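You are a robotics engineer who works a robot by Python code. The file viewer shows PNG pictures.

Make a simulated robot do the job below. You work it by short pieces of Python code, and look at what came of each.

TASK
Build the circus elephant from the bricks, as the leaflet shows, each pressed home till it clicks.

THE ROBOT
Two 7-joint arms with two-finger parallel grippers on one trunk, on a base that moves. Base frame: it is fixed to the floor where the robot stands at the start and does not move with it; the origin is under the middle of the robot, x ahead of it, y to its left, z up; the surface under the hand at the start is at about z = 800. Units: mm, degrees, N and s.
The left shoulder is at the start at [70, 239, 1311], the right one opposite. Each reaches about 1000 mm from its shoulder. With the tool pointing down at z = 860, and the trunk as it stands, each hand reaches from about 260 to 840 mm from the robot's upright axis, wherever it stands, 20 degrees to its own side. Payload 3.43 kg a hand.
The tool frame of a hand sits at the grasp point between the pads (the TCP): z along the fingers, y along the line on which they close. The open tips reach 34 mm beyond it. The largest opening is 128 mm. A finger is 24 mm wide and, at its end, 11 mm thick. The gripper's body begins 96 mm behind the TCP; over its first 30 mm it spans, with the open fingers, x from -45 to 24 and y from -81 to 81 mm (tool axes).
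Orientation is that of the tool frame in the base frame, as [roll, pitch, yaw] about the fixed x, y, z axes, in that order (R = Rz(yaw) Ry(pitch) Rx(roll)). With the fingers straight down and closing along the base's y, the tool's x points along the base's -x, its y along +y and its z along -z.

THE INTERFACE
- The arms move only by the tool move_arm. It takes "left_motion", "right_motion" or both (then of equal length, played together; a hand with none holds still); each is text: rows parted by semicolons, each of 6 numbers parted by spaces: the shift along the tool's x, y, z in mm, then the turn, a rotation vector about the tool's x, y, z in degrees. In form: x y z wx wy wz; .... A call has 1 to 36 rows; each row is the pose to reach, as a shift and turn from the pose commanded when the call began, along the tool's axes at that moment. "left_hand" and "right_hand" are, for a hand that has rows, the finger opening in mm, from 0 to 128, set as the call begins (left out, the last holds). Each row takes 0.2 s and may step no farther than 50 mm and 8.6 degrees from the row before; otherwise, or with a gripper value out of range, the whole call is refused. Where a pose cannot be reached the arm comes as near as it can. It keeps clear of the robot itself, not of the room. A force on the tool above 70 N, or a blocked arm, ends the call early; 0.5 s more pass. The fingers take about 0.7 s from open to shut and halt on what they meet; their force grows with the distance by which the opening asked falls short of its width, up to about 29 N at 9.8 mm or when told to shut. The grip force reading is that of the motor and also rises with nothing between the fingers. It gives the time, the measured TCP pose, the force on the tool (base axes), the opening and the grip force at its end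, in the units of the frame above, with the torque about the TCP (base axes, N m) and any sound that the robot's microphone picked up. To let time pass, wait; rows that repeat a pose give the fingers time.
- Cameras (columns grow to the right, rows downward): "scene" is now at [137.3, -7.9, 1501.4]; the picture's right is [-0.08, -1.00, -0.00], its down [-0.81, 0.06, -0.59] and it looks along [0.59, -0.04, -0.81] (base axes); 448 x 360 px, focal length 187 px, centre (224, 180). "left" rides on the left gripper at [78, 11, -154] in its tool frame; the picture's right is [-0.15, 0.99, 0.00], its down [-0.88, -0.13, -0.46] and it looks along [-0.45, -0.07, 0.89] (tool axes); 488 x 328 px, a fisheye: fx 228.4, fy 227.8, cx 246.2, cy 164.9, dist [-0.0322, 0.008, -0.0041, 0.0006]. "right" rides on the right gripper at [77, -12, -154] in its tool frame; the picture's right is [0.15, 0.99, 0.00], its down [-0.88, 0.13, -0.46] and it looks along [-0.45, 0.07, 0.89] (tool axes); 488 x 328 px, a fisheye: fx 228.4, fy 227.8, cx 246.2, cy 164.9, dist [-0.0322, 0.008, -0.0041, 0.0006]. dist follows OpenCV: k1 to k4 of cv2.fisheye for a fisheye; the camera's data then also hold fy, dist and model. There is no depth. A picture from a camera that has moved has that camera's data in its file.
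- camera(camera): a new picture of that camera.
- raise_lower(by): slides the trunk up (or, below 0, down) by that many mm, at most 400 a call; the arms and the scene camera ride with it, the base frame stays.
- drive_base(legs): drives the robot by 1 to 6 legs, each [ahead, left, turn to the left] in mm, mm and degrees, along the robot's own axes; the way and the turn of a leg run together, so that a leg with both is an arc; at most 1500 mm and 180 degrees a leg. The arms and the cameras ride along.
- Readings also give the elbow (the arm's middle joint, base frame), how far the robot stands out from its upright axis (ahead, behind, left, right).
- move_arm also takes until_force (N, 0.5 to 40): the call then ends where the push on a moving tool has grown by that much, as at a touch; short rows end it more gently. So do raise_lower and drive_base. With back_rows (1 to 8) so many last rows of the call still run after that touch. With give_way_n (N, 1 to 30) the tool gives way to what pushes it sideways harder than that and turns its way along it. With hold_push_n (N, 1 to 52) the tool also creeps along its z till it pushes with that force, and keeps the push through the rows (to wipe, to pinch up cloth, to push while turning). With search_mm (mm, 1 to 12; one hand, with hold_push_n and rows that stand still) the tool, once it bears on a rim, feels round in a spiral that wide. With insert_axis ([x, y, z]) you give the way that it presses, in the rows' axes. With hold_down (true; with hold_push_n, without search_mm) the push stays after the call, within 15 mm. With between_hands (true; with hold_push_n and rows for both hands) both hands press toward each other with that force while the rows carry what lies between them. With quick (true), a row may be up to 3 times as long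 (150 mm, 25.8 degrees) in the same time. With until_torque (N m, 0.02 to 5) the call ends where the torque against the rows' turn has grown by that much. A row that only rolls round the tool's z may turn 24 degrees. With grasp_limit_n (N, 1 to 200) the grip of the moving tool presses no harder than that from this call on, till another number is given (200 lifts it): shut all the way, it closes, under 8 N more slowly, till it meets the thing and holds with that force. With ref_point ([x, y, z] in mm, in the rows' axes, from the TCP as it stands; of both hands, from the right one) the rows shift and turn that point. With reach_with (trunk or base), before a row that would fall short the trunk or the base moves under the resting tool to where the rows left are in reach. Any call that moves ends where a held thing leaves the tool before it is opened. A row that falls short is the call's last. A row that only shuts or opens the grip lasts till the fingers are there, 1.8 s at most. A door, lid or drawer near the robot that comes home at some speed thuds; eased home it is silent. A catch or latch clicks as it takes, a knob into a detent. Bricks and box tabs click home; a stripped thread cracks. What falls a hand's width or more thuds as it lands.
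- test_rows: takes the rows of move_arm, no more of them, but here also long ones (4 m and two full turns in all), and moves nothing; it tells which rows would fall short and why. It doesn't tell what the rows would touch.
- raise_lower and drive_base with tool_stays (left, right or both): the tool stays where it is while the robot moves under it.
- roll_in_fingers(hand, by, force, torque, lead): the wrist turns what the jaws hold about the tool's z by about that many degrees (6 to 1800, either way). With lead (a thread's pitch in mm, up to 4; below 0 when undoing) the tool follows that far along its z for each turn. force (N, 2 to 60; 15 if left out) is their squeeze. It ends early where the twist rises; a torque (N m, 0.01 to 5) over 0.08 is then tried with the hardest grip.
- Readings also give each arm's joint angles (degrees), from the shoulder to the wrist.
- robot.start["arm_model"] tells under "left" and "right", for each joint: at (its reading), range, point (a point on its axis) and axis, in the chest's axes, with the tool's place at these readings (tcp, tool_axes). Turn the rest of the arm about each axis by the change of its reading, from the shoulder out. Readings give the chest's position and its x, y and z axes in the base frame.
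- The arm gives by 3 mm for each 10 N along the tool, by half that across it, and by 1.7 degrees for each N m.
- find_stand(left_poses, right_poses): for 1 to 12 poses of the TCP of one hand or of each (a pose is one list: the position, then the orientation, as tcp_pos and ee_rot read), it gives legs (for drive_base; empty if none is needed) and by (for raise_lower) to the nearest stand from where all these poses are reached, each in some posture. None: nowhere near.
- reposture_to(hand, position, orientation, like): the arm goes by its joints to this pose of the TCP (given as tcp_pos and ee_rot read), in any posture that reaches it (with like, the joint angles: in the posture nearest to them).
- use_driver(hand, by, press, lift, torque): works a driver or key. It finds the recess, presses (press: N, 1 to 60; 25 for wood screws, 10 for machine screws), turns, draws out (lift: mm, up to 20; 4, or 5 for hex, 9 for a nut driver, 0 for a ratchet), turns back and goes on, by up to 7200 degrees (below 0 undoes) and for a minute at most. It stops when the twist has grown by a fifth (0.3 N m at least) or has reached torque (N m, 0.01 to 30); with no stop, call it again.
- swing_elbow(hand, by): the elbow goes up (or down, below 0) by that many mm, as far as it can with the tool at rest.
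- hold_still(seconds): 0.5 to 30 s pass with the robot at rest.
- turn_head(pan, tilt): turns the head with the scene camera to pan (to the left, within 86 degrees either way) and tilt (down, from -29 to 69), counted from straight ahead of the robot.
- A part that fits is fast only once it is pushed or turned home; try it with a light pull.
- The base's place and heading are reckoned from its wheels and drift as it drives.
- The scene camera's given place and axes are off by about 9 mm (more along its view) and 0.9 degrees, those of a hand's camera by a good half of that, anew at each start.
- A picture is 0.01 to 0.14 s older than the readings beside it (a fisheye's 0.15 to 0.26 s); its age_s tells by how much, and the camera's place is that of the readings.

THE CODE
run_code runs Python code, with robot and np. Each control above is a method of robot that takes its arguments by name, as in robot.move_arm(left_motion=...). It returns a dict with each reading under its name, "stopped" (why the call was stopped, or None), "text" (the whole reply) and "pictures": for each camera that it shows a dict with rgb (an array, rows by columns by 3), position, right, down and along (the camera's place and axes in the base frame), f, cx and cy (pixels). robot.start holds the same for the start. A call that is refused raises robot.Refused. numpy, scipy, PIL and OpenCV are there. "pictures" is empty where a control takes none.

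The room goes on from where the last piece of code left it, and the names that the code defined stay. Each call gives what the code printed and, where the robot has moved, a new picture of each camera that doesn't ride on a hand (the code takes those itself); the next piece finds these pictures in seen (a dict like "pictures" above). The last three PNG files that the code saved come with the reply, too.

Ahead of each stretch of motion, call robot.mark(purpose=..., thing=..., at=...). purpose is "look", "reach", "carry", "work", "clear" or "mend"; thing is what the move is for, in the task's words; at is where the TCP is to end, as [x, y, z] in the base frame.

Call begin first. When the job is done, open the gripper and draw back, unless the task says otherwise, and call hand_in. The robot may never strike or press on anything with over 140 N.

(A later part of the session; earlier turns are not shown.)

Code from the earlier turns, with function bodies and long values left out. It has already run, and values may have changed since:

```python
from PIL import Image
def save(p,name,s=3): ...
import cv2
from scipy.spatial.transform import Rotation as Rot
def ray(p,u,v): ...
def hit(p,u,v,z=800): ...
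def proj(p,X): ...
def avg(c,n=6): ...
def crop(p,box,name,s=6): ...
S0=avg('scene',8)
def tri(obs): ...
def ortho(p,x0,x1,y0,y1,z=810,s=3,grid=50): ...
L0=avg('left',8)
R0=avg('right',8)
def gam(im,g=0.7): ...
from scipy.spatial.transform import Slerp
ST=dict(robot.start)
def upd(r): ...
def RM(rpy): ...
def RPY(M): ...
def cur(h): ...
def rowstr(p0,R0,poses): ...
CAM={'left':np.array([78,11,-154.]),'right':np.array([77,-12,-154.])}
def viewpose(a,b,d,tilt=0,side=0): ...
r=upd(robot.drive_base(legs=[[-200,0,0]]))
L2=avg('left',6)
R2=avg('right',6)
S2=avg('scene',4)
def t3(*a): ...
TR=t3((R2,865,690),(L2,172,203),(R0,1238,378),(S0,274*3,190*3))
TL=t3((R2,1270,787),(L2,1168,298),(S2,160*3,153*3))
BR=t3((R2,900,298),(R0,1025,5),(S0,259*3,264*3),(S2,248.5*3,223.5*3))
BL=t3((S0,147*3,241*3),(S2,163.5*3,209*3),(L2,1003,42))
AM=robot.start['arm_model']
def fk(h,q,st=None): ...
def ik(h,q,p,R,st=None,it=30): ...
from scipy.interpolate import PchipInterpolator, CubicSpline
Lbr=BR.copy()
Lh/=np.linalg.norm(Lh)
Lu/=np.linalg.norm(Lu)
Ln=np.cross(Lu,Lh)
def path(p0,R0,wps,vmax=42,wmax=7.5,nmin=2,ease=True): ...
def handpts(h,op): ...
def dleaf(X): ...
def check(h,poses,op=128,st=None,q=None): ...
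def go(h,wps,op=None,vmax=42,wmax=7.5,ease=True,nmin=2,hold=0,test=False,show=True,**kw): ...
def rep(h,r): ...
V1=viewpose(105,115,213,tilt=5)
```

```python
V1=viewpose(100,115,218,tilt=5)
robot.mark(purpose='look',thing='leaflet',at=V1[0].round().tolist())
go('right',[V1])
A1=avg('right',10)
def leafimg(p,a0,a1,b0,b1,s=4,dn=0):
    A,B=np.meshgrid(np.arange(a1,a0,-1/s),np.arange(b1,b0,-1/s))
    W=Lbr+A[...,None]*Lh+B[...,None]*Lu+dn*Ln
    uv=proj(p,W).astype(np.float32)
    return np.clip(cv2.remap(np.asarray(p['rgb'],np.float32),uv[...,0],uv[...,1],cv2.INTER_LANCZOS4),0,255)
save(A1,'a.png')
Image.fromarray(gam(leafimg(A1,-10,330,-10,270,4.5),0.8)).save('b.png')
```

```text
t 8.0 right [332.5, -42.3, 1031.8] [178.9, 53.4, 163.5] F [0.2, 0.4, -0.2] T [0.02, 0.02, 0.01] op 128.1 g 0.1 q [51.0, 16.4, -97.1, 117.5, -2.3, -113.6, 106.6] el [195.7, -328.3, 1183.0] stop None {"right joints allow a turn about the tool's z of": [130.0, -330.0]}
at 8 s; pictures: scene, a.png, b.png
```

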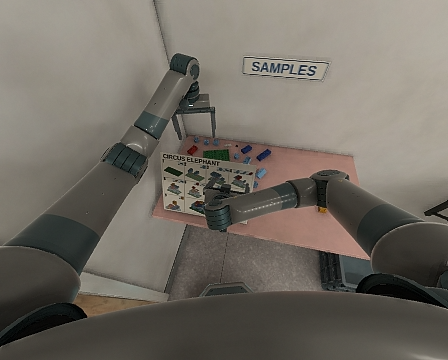

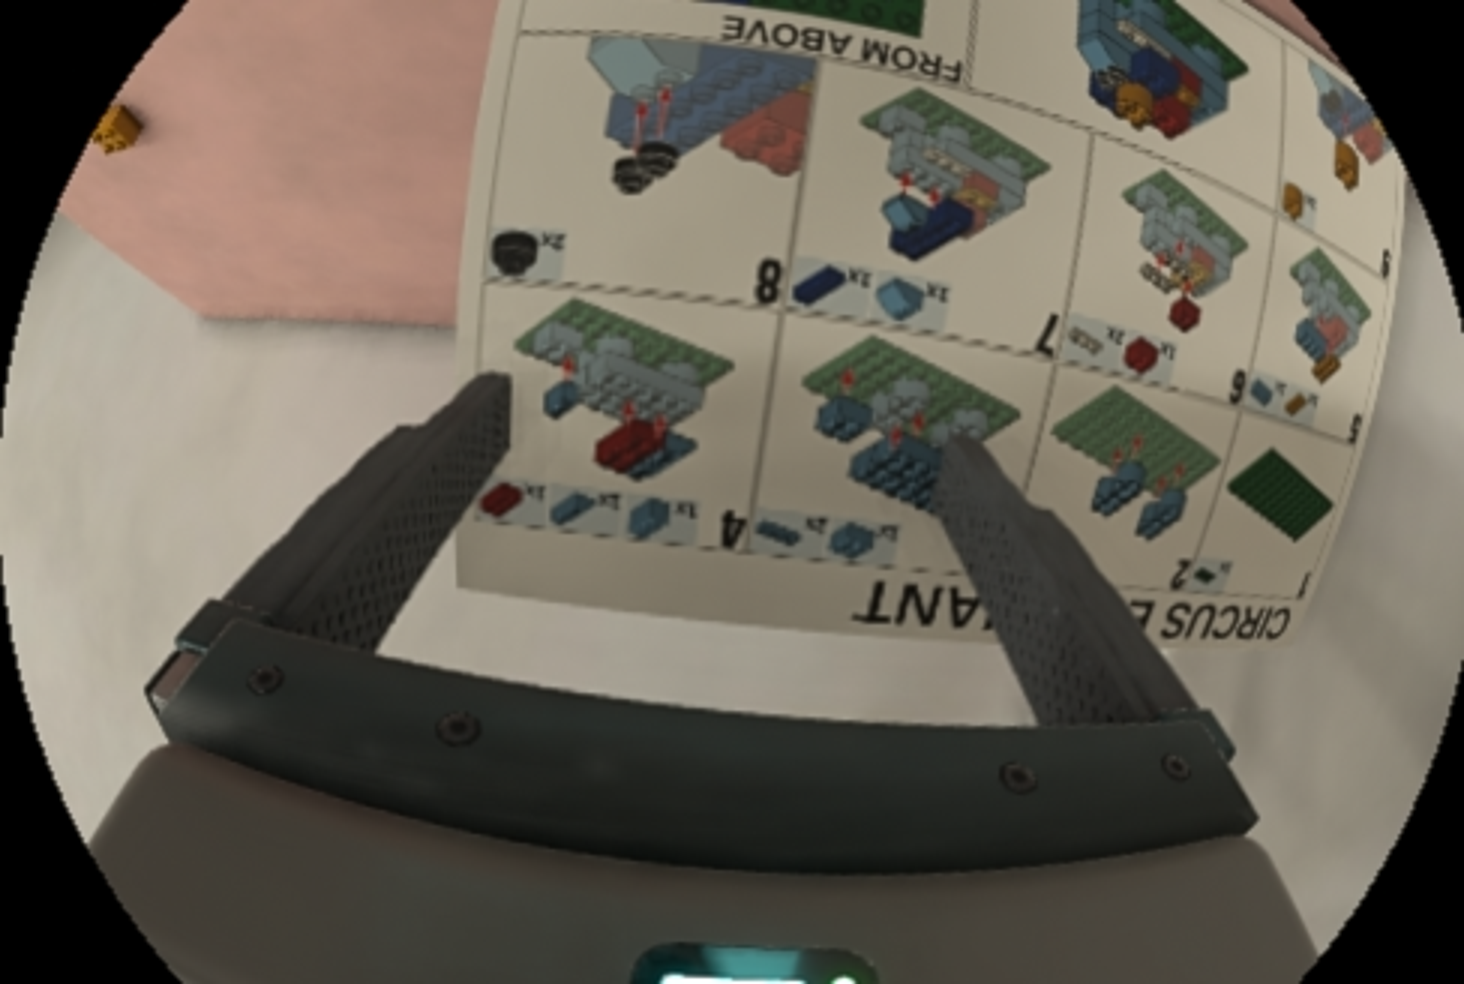

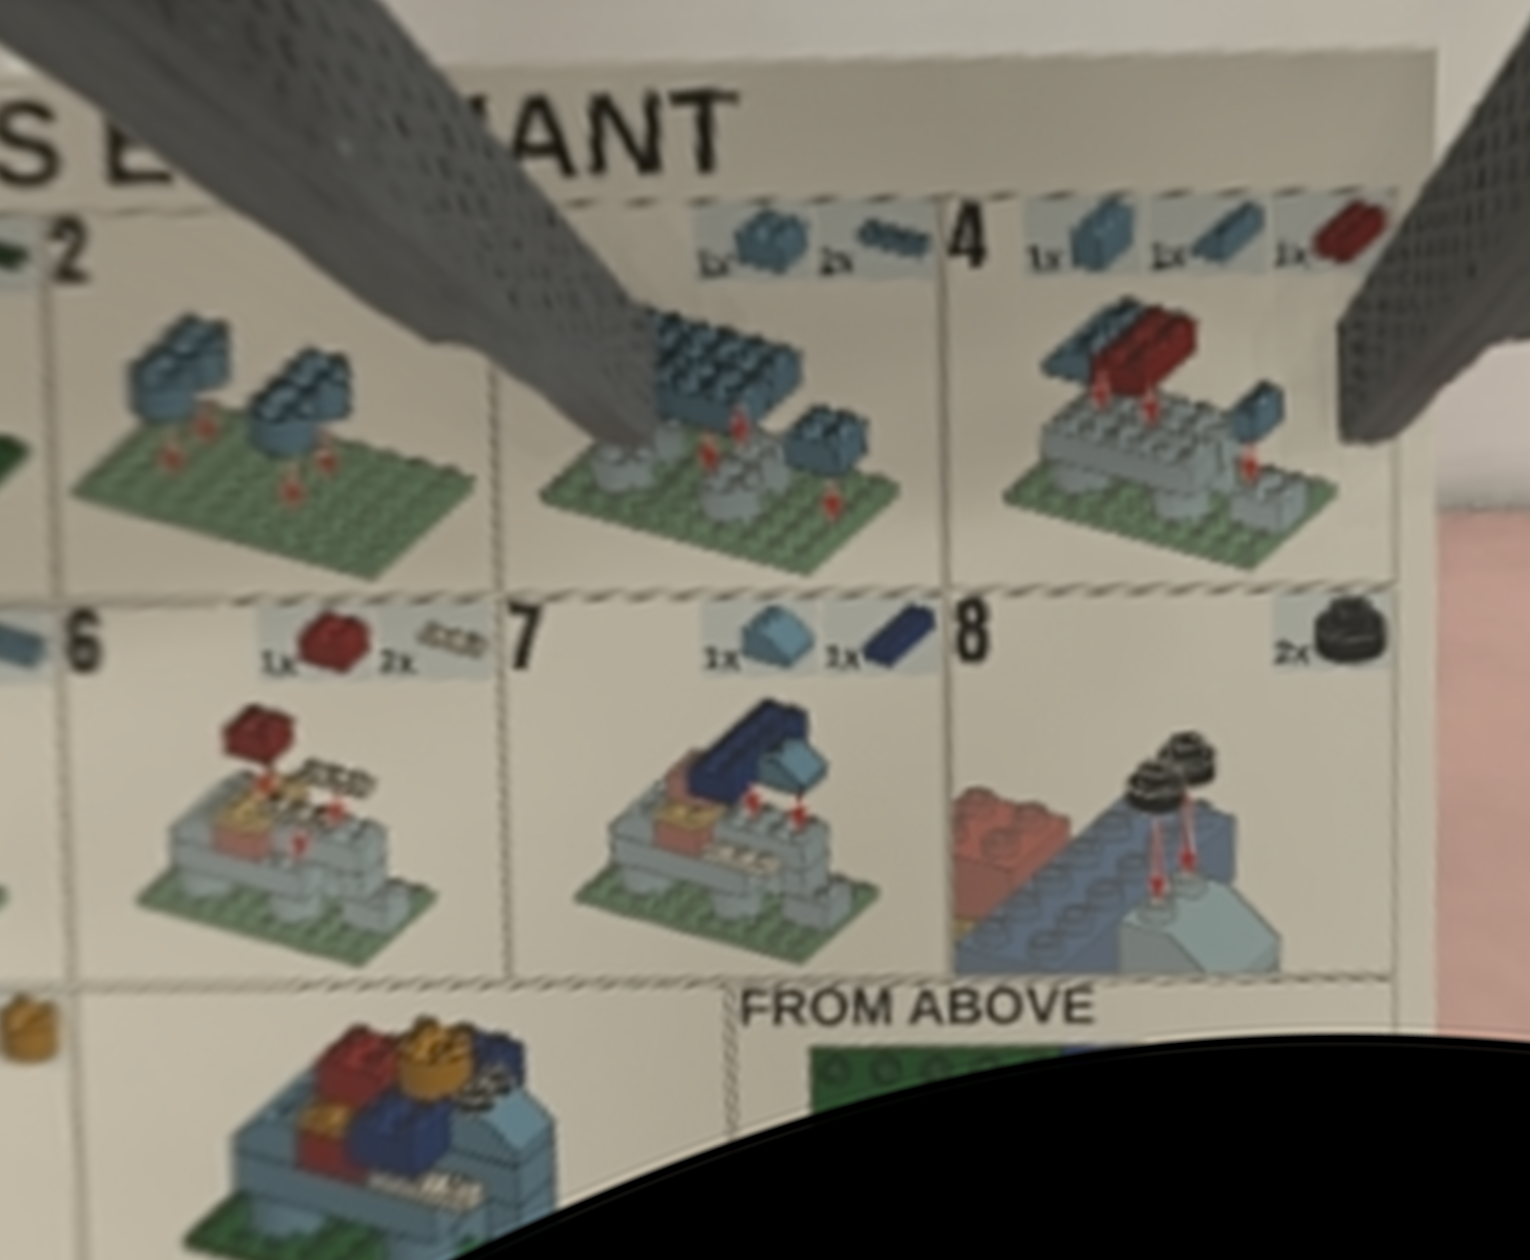

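```python
V2=viewpose(175,50,214,tilt=5); V3=viewpose(305,118,214,tilt=5)
p0,R0_=cur('right')
poses=path(p0,R0_,[V2,V3]); print(check('right',poses)); t=robot.test_rows(right_motion=rowstr(p0,R0_,poses))['text']; print(t)
if t.startswith('every'):
    robot.mark(purpose='look',thing='leaflet',at=V2[0].round().tolist())
    go('right',[V2]); A2=avg('right',10)
    robot.mark(purpose='look',thing='leaflet',at=V3[0].round().tolist())
    go('right',[V3]); A3=avg('right',10)
    Image.fromarray(gam(leafimg(A2,0,410,-10,230,4),0.8)).save('a.png')
    Image.fromarray(gam(leafimg(A3,130,420,50,250,5.5),0.8)).save('b.png')
```

```text
(array([ 17., 141., 170., 160.]), np.float64(0.0), array([  53.,   -9.,  -93.,   83.,    1., -104.,  103.]), array([ 203., -134., 1198.]))
every row is in reach
t 9.2 right [322.7, 37.6, 974.0] [179.1, 53.5, 163.4] F [-0.5, 0.4, -0.4] T [0.02, 0.02, -0.04] op 128.1 g 0.1 q [46.0, 5.7, -99.0, 102.0, -5.8, -109.7, 108.6] el [174.7, -243.8, 1147.6] stop None {"right joints allow a turn about the tool's z of": [110.0, -330.0]}
t 11.5 right [392.4, 154.5, 1032.6] [179.0, 53.4, 163.5] F [-0.2, -0.3, -0.2] T [0.0, 0.0, 0.03] op 128.1 g 0.0 q [52.4, -9.4, -92.2, 83.5, 0.6, -105.2, 102.4] el [200.8, -132.9, 1195.3] stop None {"right joints allow a turn about the tool's z of": [90.0, -310.0]}
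at 12 s; pictures: scene, a.png, b.png
```

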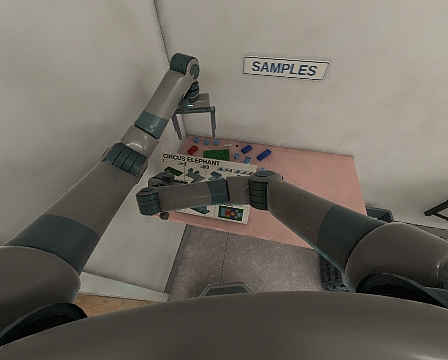

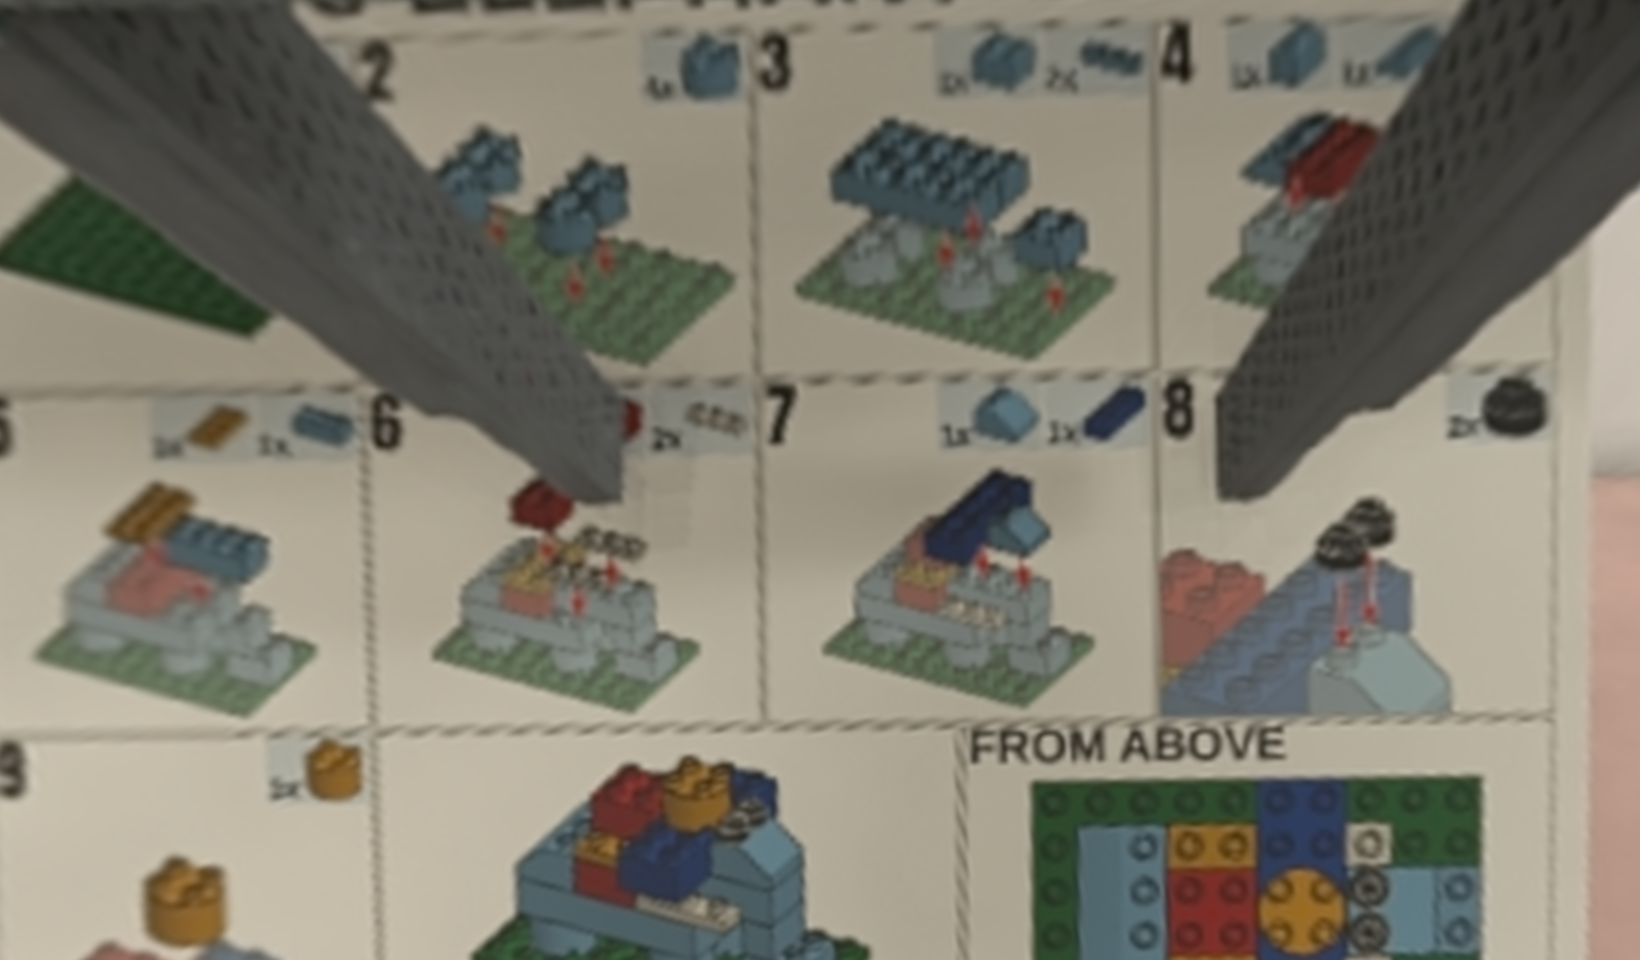

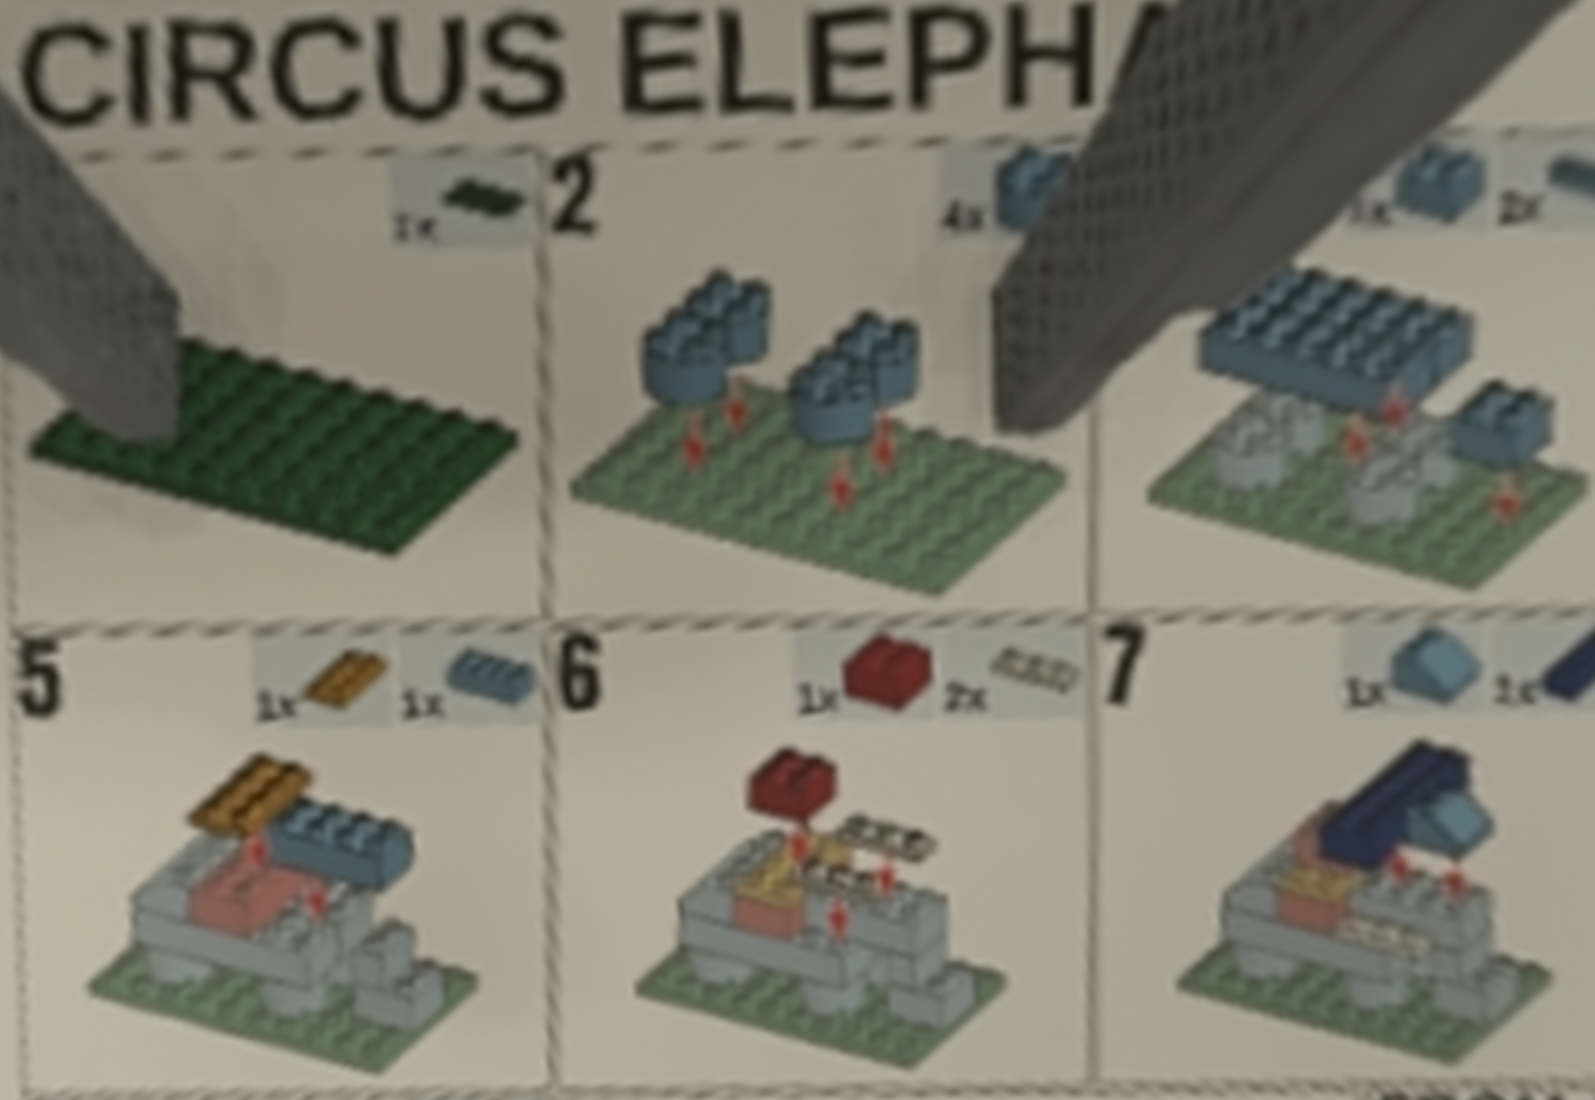

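```python
Image.fromarray(gam(leafimg(A2,0,410,-35,90,4),0.7)).save('a.png')
Image.fromarray(gam(leafimg(A2,150,330,-25,60,9),0.7)).save('b.png')
ims=[leafimg(A3,205,310,60,235,6),leafimg(A3,305,410,60,235,6)]
Image.fromarray(gam(np.hstack(ims[::-1]),0.7)).save('c.png')
```

```text
at 12 s; pictures: a.png, b.png, c.png
```

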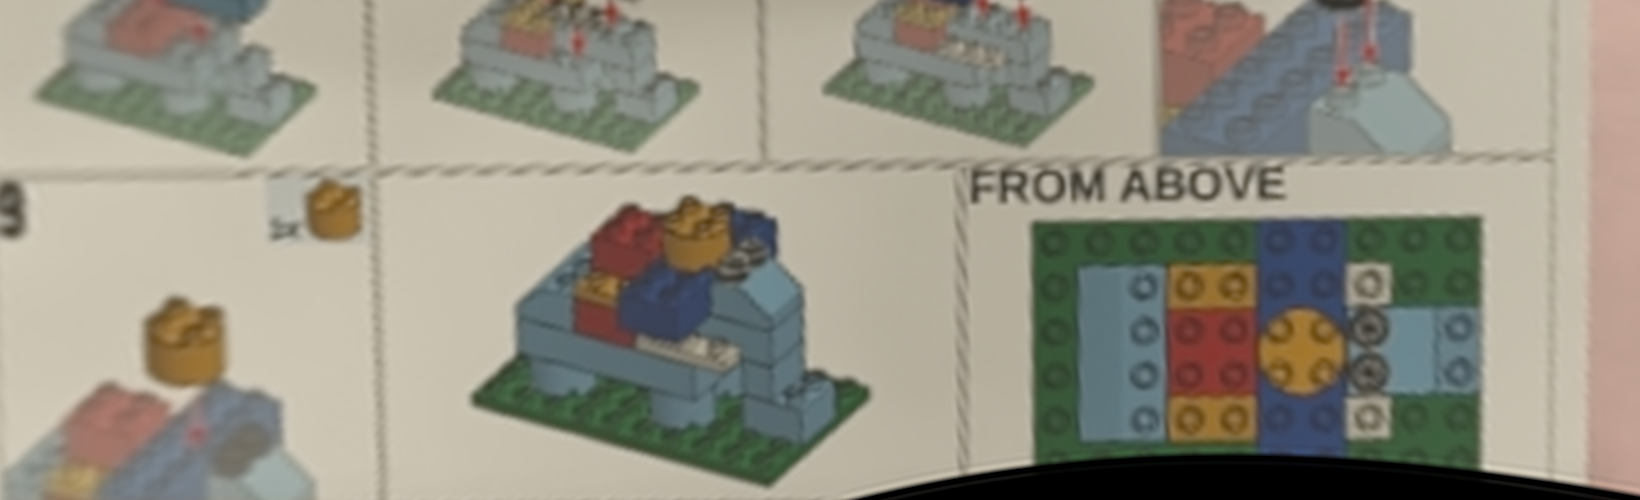

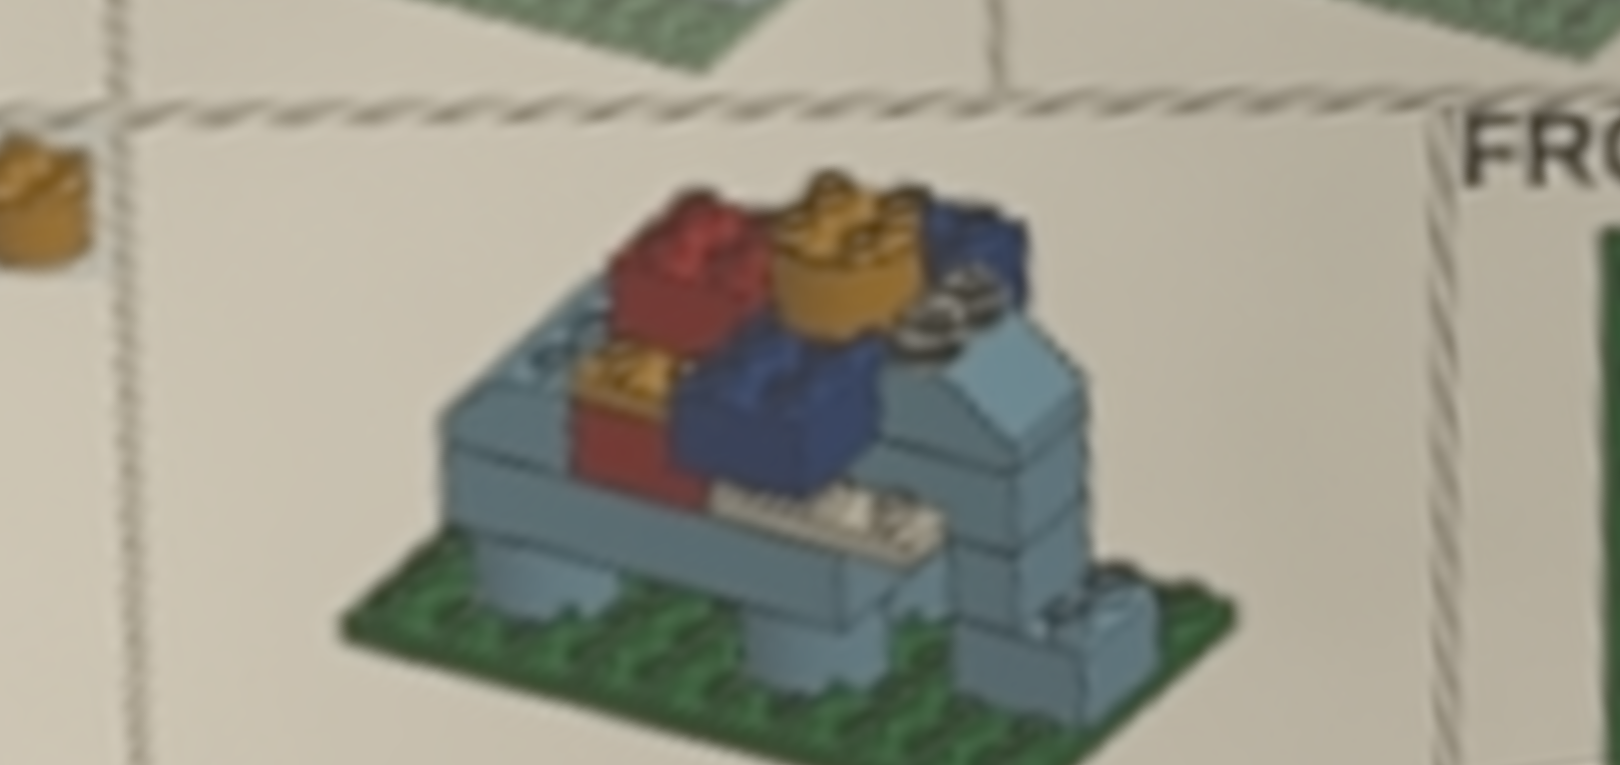

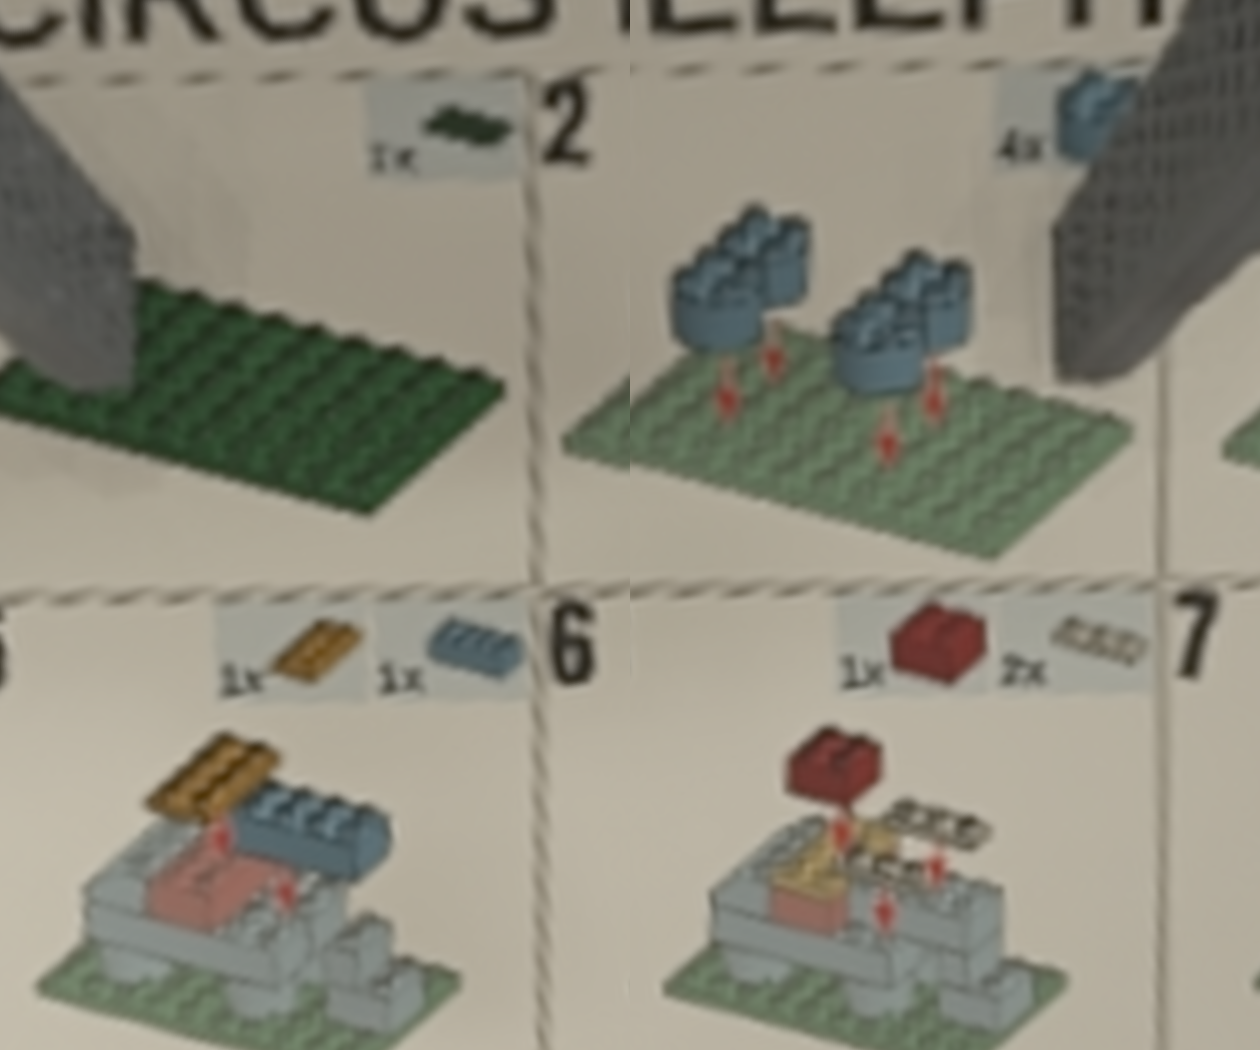

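```python
import time,os; print(os.cpu_count())
# name, kind, i0,i1,j0,j1,z0,h (in plates of 6.4)
MODEL=[('leg1','round',1,3,1,3,0,3),('leg2','round',1,3,3,5,0,3),('leg3','round',5,7,1,3,0,3),('leg4','round',5,7,3,5,0,3),
('body1','box',1,7,1,3,3,3),('body2','box',1,7,3,5,3,3),('tip','box',8,10,2,4,0,3),('trunk','box',8,9,2,4,3,3),
('rump','slope-',1,3,1,5,6,3),('red4','box',3,5,1,5,6,3),('yplate','box',3,5,1,5,9,1),('head','box',5,9,2,4,6,3),
('red2','box',3,5,2,4,10,3),('tusk1','box',5,8,1,2,6,1),('tusk2','box',5,8,4,5,6,1),('brow','slope+',7,9,2,4,9,3),('ears','box',5,7,0,6,9,3),
('eye1','round',7,8,2,3,12,1),('eye2','round',7,8,3,4,12,1),('hat','round',5,7,2,4,12,3)]
im=gam(leafimg(A2,150,330,-35,60,9),0.7).copy()
obj=np.array([[0,0,0],[10,0,0],[10,6,0],[1,1,6],[7,1,3],[10,2,0],[9,2,9],[5,0,12],[3,1,6]],float)
px=np.array([[340,620],[1000,792],[1237,603],[445,448],[845,628],[1083,722],[1015,468],[668,398],[573,478]],float)
use=[0,2,3,4,5,6,7,8]
Aff=np.linalg.lstsq(np.c_[obj,np.ones(len(obj))][use],px[use],rcond=None)[0]; print((np.c_[obj,np.ones(len(obj))]@Aff-px).round())
def wire(im,Aff,parts):
    f=lambda i,j,z: tuple(int(v) for v in np.array([i,j,z,1])@Aff)
    for n,k,i0,i1,j0,j1,z0,h in parts:
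        if k=='round':
            for z in (z0,z0+h):
                t=np.linspace(0,2*np.pi,30); cv2.polylines(im,[np.array([f((i0+i1)/2+(i1-i0)/2*np.cos(a),(j0+j1)/2+(i1-i0)/2*np.sin(a),z) for a in t])],True,(255,0,255),1)
        else:
            cv2.polylines(im,[np.array([f(i0,j0,z0),f(i1,j0,z0),f(i1,j1,z0),f(i1,j1,z0+h),f(i1,j0,z0+h),f(i0,j0,z0+h)])],True,(255,255,0),1); cv2.line(im,f(i1,j0,z0),f(i1,j0,z0+h),(255,255,0),1)
wire(im,Aff,MODEL); Image.fromarray(im).save('a.png')
im=gam(leafimg(A3,205,320,150,225,12),0.7).copy(); Image.fromarray(im).save('b.png')
print('plate corners',[t3((L0,*a),(L2,*b)).round(1) for a,b in [((453,222),(582,457)),((745,166),(777,433)),((770,341),(790,538)),((488,385),(603,558))]])
print('far left',t3((L0,955,572),(L2,912,660),(S0,545,423)),'near left',t3((R2,1270,485),(L2,1065,18),(S0,396,752),(S2,152*3,215*3)),'near right',t3((R2,283,17),(S2,378*3,261*3)),'far right',t3((R2,202,568),(R0,82,470),(S2,353*3,156*3),(S0,1166,502)))
print('floor/wall',hit(S2,167,294,0),hit(S2,186,228,0),hit(R2,1112/3,200/3,0),hit(R2,1055/3,315/3,0))
print('corner of walls',t3((L0,1030,695),(L2,935,715)), t3((L0,965,565),(L2,918,655)))
```

```text
2
[[-0. -1.]
 [ 7. -8.]
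 [ 0. -3.]
 [-2.  1.]
 [-1. -2.]
 [ 1.  1.]
 [-1.  6.]
 [ 1. -7.]
 [ 3.  5.]]
plate corners [array([645.8, -69.4, 822.6]), array([648.8,  83.9, 822. ]), array([739.5,  83.4, 826.6]), array([739.6, -73.9, 820.8])]
far left [884.36042413 170.86887355 839.69048503] near left [344.20491534 311.90260356 832.76259705] near right [  67.07986664 -607.51028042  875.68086463] far right [ 632.36219288 -818.91288165  820.72367987]
floor/wall [105.03320757 413.56965068   0.        ] [615.29010016 294.46431944   0.        ] [ 45.62382993 505.5454414    0.        ] [324.20364894 432.95353675   0.        ]
corner of walls [878.68019705 184.52177594 935.65466919] [920.3516038  197.89187734 787.52366229]
at 12 s; pictures: a.png, b.png
```

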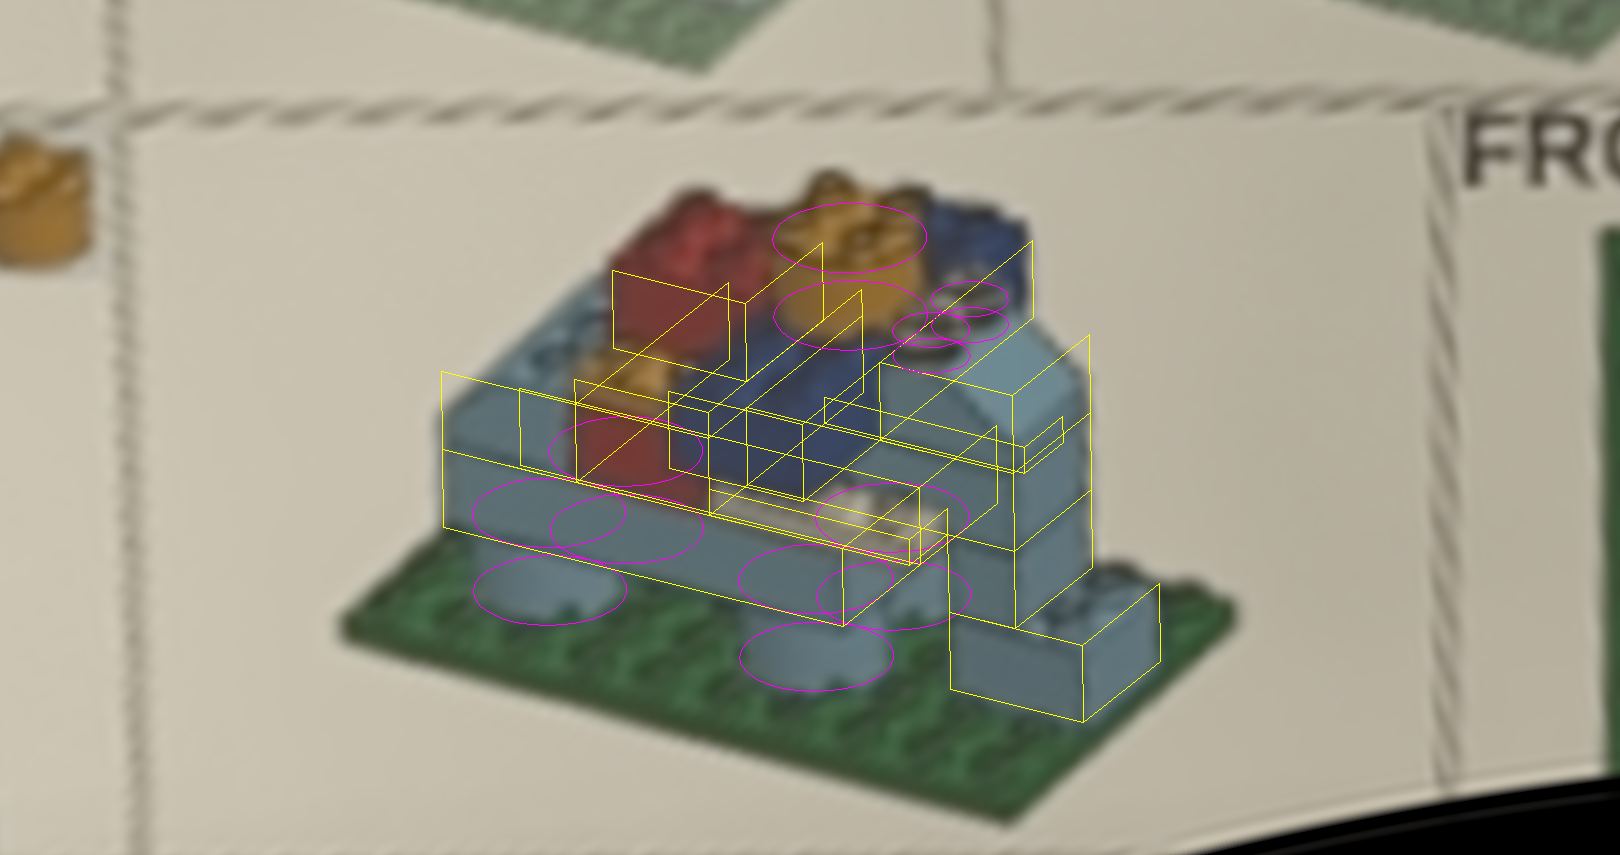

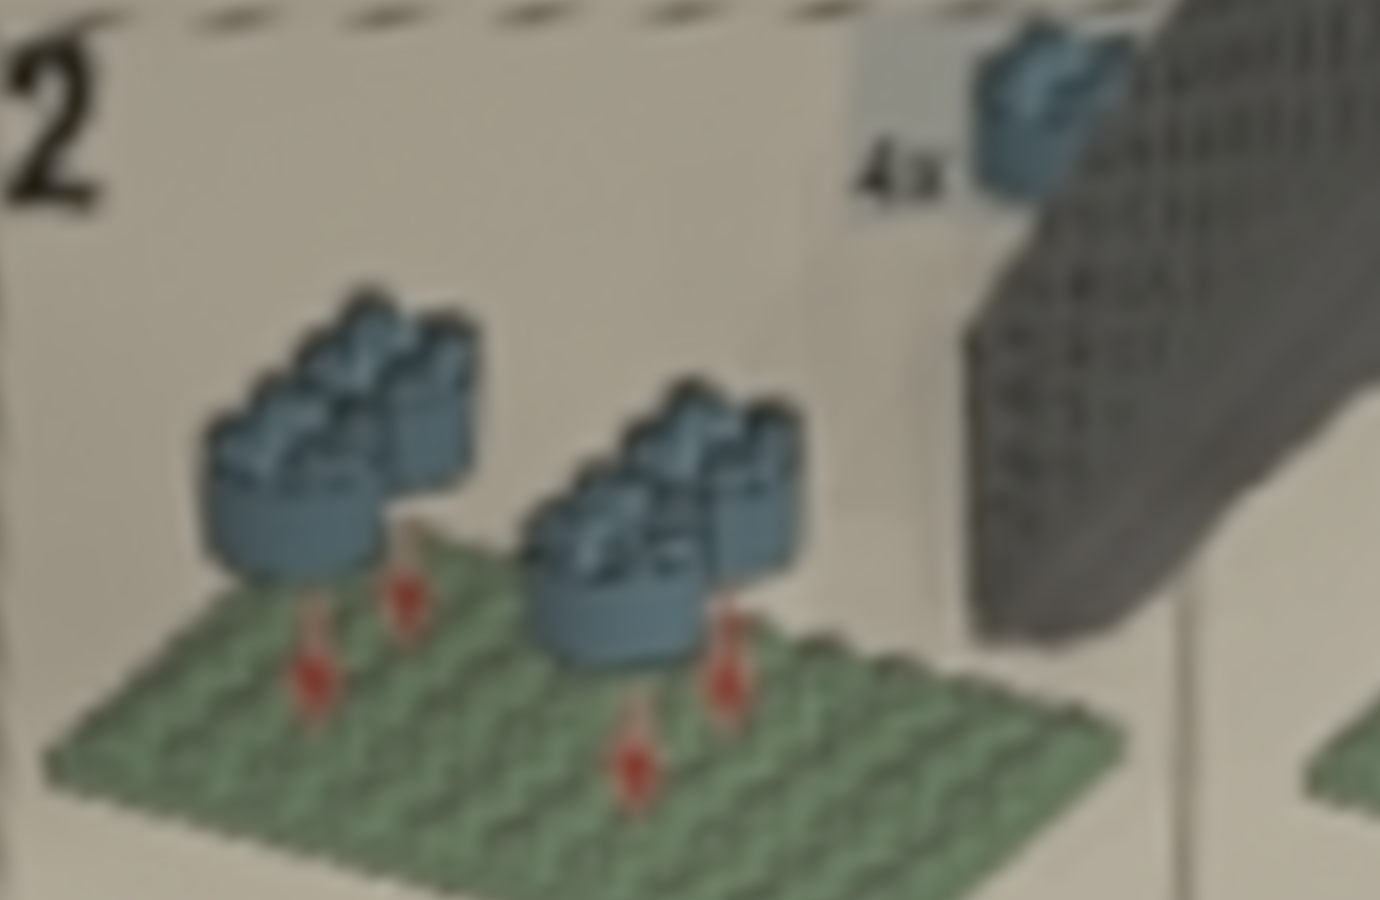

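```python
EX=np.array([0.967,-0.255,0]); EY=np.array([0.255,0.967,0]); WX=832; WY=412
print('crate',hit(S2,321,254,300),hit(S2,321,254,150),hit(S2,327,290,300))
def Rz(a): return Rot.from_euler('z',a,degrees=True).as_matrix()
def TR_(camdir,tilt=0):
    """tool down, tool +x (camera side) pointing to azimuth camdir; tilt>0 leans the top toward the camera side"""
    x=np.array([np.cos(np.radians(camdir)),np.sin(np.radians(camdir)),0]); z=np.array([0,0,-1.]); R=np.stack([x,np.cross(z,x),z],1)
    return R@Rot.from_euler('y',-tilt,degrees=True).as_matrix()
def mkst(bx,by,th,cz=1451):
    R=Rz(th); return {'chest axes':R.T.tolist(),'chest position':(np.array([bx,by,cz])+R@[7,0,0]).tolist()}
def dwall(X):
    X=np.atleast_2d(X); return np.minimum(WX-X@EX,WY-X@EY)
def clear(h,q,st,op=60):
    p,R,pts,_=fk(h,q,st); t=np.linspace(0,1,12)[:,None]
    fa=pts[3]*(1-t)+pts[5]*t; ua=pts[1]*(1-t)+pts[3]*t; wr=pts[5]*(1-t)+(p-R[:,2]*150)*t; hp=p+handpts(h,op)@R.T
    return np.array([dleaf(hp).min(),dleaf(wr).min()-55,dleaf(fa).min()-55,dleaf(ua).min()-65,dwall(hp).min(),dwall(wr).min()-55,dwall(fa).min()-55])
TG=[((838,123),165,15),((808,60),165,12),((800,-3),160,12),((776,-75),180,15),((765,-130),165,12),((752,148),140,0),((695,190),165,0),((632,190),240,0),((590,97),270,0),((590,97),180,0),((583,5),165,0),((530,15),250,0),((545,-40),160,0),((505,-97),255,0),((500,-155),270,0),((465,-205),270,0),((540,-250),130,0),((670,-295),120,0),((696,50),180,0),((696,-50),270,0)]
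q0=np.array([55,49,-56,130,76,-108,72.])
def seedik(p,R,st,q=None):
    best=None
    for qs in ([q] if q is not None else [])+[np.array([60,45,-70,70,70,-85,a]) for a in (-100,0,100)]:
        qq,e=ik('right',qs,p,R,st,it=40)
        if best is None or e<best[1]-1: best=(qq,e)
        if e<1: break
    return best
for ey,th,cz in [(-50,0,1451),(-50,20,1451),(-50,35,1451),(-150,20,1451),(-150,35,1451),(-150,35,1380),(-100,30,1400),(-200,45,1400)]:
    b=EX*80+EY*ey; st=mkst(b[0],b[1],th,cz); res=[]
    for xy,cd,ti in TG:
        q,e=seedik(np.array([*xy,852.]),TR_(cd,ti),st); res.append(np.r_[e,q[3],q[5],clear('right',q,st)])
    res=np.array(res); print(ey,th,cz,b.round(),'fail',[(i,round(res[i,0])) for i in range(len(res)) if res[i,0]>1],'q4',res[:,1].min().round(),res[:,1].max().round(),'q6',res[:,2].min().round(),'clr',res[:,3:].min(0).round(),res[:,3:].argmin(0))
```

```text
crate [ 234.8113183 -696.8310273  300.       ] [ 267.86399918 -774.09231947  150.        ] [  22.6686318  -652.69234177  300.        ]
-50 0 1451 [ 65. -69.   0.] fail [(0, 132), (1, 73), (2, 22), (5, 131), (6, 70), (7, 51)] q4 5.0 109.0 q6 -95.0 clr [21. 22.  1.  6. 20. 35. 53.] [12 15 12  9 17  4  4]
-50 20 1451 [ 65. -69.   0.] fail [(0, 23), (5, 6)] q4 3.0 120.0 q6 -94.0 clr [ 21.  22.  24.  32. -30.  -4.  -4.] [12 15 15  9  6  6  6]
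-50 35 1451 [ 65. -69.   0.] fail [] q4 44.0 125.0 q6 -90.0 clr [ 21.  22.  24.  78. -30.  -4.  -4.] [12 15 15  9  6  6  6]
-150 20 1451 [  39. -165.    0.] fail [(0, 95), (1, 40), (2, 9), (5, 83), (6, 73), (7, 42)] q4 3.0 113.0 q6 -94.0 clr [21. 22. 24. 37. 20. 35. 50.] [12 15 15  9 17  4  7]
-150 35 1451 [  39. -165.    0.] fail [(0, 40), (5, 22), (6, 12)] q4 7.0 120.0 q6 -92.0 clr [ 21.  22.  24.  69. -22.   4.   4.] [12 15 15  9  6  6  6]
-150 35 1380 [  39. -165.    0.] fail [(0, 6)] q4 14.0 130.0 q6 -99.0 clr [ 21.  22.  24.  60. -30.  -4.  -4.] [12 15 15  9  6  6  6]
-100 30 1400 [  52. -117.    0.] fail [] q4 22.0 129.0 q6 -98.0 clr [ 21.  22.  24.  53. -30.  -4.  -4.] [12 15 15  9  6  6  6]
-200 45 1400 [  26. -214.    0.] fail [(0, 14)] q4 2.0 128.0 q6 -91.0 clr [ 21.  22.  24.  84. -30.  -4.  -4.] [12 15 15  9  6  6  6]
at 12 s; pictures: none, as the robot has not moved
```

```python
def vline(obs):
    A=[];b=[]
    for p,u,v in obs:
        d=ray(p,u/3-.33,v/3-.33); n=np.array([-d[1],d[0]]); n/=np.linalg.norm(n); A.append(n); b.append(n@np.array(p['position'])[:2])
    return np.linalg.lstsq(np.array(A),np.array(b),rcond=None)[0]
c=vline([(L0,1030,695),(L0,985,605),(L2,935,715),(S0,485,235),(S0,420,5),(S2,156*3,5)]); print('wall corner',c,c@EX[:2],c@EY[:2])
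def go2(lw,rw,test=False,**kw):
    lp=cur('left'); rp=cur('right')
    n=max(len(path(*lp,lw)),len(path(*rp,rw)))
    a=path(*lp,lw,nmin=n); b=path(*rp,rw,nmin=n); n=max(len(a),len(b)); a+=[a[-1]]*(n-len(a)); b+=[b[-1]]*(n-len(b))
    args=dict(left_motion=rowstr(*lp,a),right_motion=rowstr(*rp,b))
    if test:
        for h,ps in (('left',a),('right',b)):
            q=np.array(ST[h+'_joint angles']); cl=[]; els=[]
            for p,R in ps:
                q,e=ik(h,q,p,R); cl.append(np.r_[clear(h,q,ST,128),dwall(fk(h,q)[2][3])-65,-e]); els.append(fk(h,q)[2][3])
            print(h,n,np.array(cl).min(0).round(),q.round(),np.array(els)[::3].round().tolist())
        print(robot.test_rows(**args)['text']); return
    r=upd(robot.move_arm(**args,**kw)); rep('left',r); rep('right',r); return r
lw=[(np.array([430,120,1165.]),TR_(180)),(np.array([230,230,1080.]),TR_(180)),(np.array([20,290,800.]),TR_(180)),(np.array([-60,310,640.]),TR_(180))]
pr,Rr_=cur('right')
rw=[(pr+[-70,-170,35],Rr_),(np.array([290,-200,1120.]),TR_(172,25)),(np.array([300,-330,1150.]),TR_(170))]
go2(lw,rw,test=True)
```

```text
wall corner [864.12676271 173.63181386] 791.33446700612 388.25428849534586
left 23 [  50.  182.  223.  253.   36.   71. -195. -205.   -0.] [ -4.  45. -72.  92.  11. -48.  70.] [[261.0, 278.0, 1274.0], [229.0, 397.0, 1269.0], [158.0, 481.0, 1235.0], [76.0, 540.0, 1214.0], [-7.0, 573.0, 1200.0], [-72.0, 580.0, 1187.0], [-115.0, 566.0, 1165.0], [-142.0, 531.0, 1130.0]]
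right 23 [ 23. 152. 164. 154.  93. 119. 119. 378. -88.] [  60.  -23.   63.  113.  -69. -115.  -69.] [[204.0, -145.0, 1192.0], [208.0, -208.0, 1183.0], [137.0, -264.0, 1114.0], [83.0, -308.0, 1083.0], [-20.0, -231.0, 1034.0], [-21.0, -69.0, 1068.0], [28.0, -76.0, 1083.0], [227.0, -93.0, 1254.0]]
every row is in reach
at 12 s; pictures: scene
```

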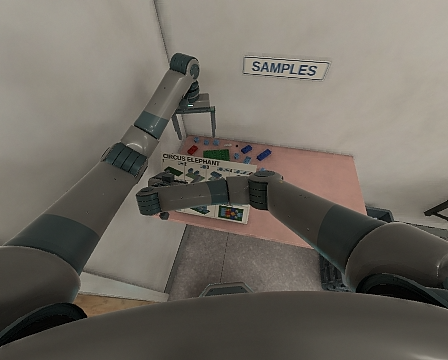

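```python
qa=np.array(ST['left_joint angles'])
qm=np.array([5,2,-18,122,18,-105,18.]); qe=np.array([-12,6,0,35,0,-25,0.])
for q in (qm,qe):
    a=fk('left',q); print(a[0].round(),RPY(a[1]).round(),a[2][3].round(),a[2][5].round())
f=PchipInterpolator([0,1,2.1],np.array([qa,qm,qe]))
off=cur('left')[0]-fk('left',qa)[0]
lw=[]
for t in np.linspace(0,2.1,13)[1:]:
    a=fk('left',f(t)); lw.append((a[0]+off,a[1])); print(round(t,2),a[0].round(),clear('left',f(t),ST,128).round(),a[2][3].round())
rw=[(pr+[-40,-170,35],Rr_),(np.array([330,-220,1110.]),TR_(172,25)),(np.array([330,-340,1140.]),TR_(170))]
go2(lw,rw,test=True)
stW=mkst(62,-78,33); print(clear('left',qe,stW,128).round())
```

```text
[270.  72. 983.] [-162.   17.  175.] [ -61.  249. 1025.] [ 213.  151. 1197.]
[-93. 343. 470.] [174.  -2. 179.] [-186.  288. 1026.] [-85. 319. 705.]
0.18 [ 464.   33. 1114.] [  1. 133. 188. 240. 165. 184.  63.] [ 212.  249. 1189.]
0.35 [ 402.   16. 1081.] [  1. 112. 186. 257. 189. 193.  80.] [ 149.  247. 1123.]
0.52 [ 349.   18. 1053.] [ 26. 123. 196. 287. 193. 188.  98.] [  82.  246. 1075.]
0.7 [ 307.   32. 1027.] [ 49. 147. 212. 324. 185. 178. 114.] [  18.  247. 1046.]
0.88 [ 280.   54. 1001.] [ 65. 164. 227. 362. 170. 166. 126.] [ -34.  248. 1031.]
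1.05 [268.  80. 974.] [ 69. 167. 232. 392. 150. 153. 134.] [ -70.  249. 1024.]
1.23 [265. 108. 927.] [ 59. 152. 218. 419. 127. 137. 137.] [-100.  252. 1021.]
1.4 [259. 142. 854.] [ 39. 125. 190. 445. 102. 120. 120.] [-128.  257. 1020.]
1.58 [235. 186. 757.] [ 76. 103. 162. 468.  74. 101. 101.] [-152.  263. 1021.]
1.75 [175. 238. 645.] [156. 162. 172. 487.  47.  83.  83.] [-170.  271. 1023.]
1.93 [ 66. 294. 540.] [307. 274. 274. 501.  27.  65.  70.] [-182.  279. 1024.]
2.1 [-93. 343. 470.] [478. 423. 423. 508.  24.  63.  70.] [-186.  288. 1026.]
left 27 [  1.  99. 149. 241.  22.  61. -24. -34.  -0.] [ -7.  16. -44.  33.  10. -23.  35.] [[254.0, 251.0, 1256.0], [181.0, 282.0, 1154.0], [67.0, 342.0, 1080.0], [-24.0, 398.0, 1062.0], [-65.0, 410.0, 1058.0], [-92.0, 407.0, 1053.0], [-113.0, 395.0, 1047.0], [-133.0, 377.0, 1041.0], [-149.0, 354.0, 1034.0]]
right 27 [ 21. 150. 163. 153.  91. 117. 117. 434.  -0.] [ 63.  59. -67. 114.  78. -95.  62.] [[204.0, -144.0, 1193.0], [211.0, -202.0, 1189.0], [213.0, -260.0, 1190.0], [209.0, -322.0, 1199.0], [196.0, -394.0, 1219.0], [174.0, -464.0, 1249.0], [143.0, -524.0, 1286.0], [119.0, -561.0, 1321.0], [102.0, -581.0, 1345.0]]
left hand would fall short: row 6, 7, 8, 9 (row 6: the arm would meet the other arm; short by 26.0 mm and 2.0 degrees; another posture of the arm reaches the last pose; with reach_with the robot looks for a place from which the rows are in reach)
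[388. 337. 326. 382.  76. 112. 116.]
at 12 s; pictures: scene
```

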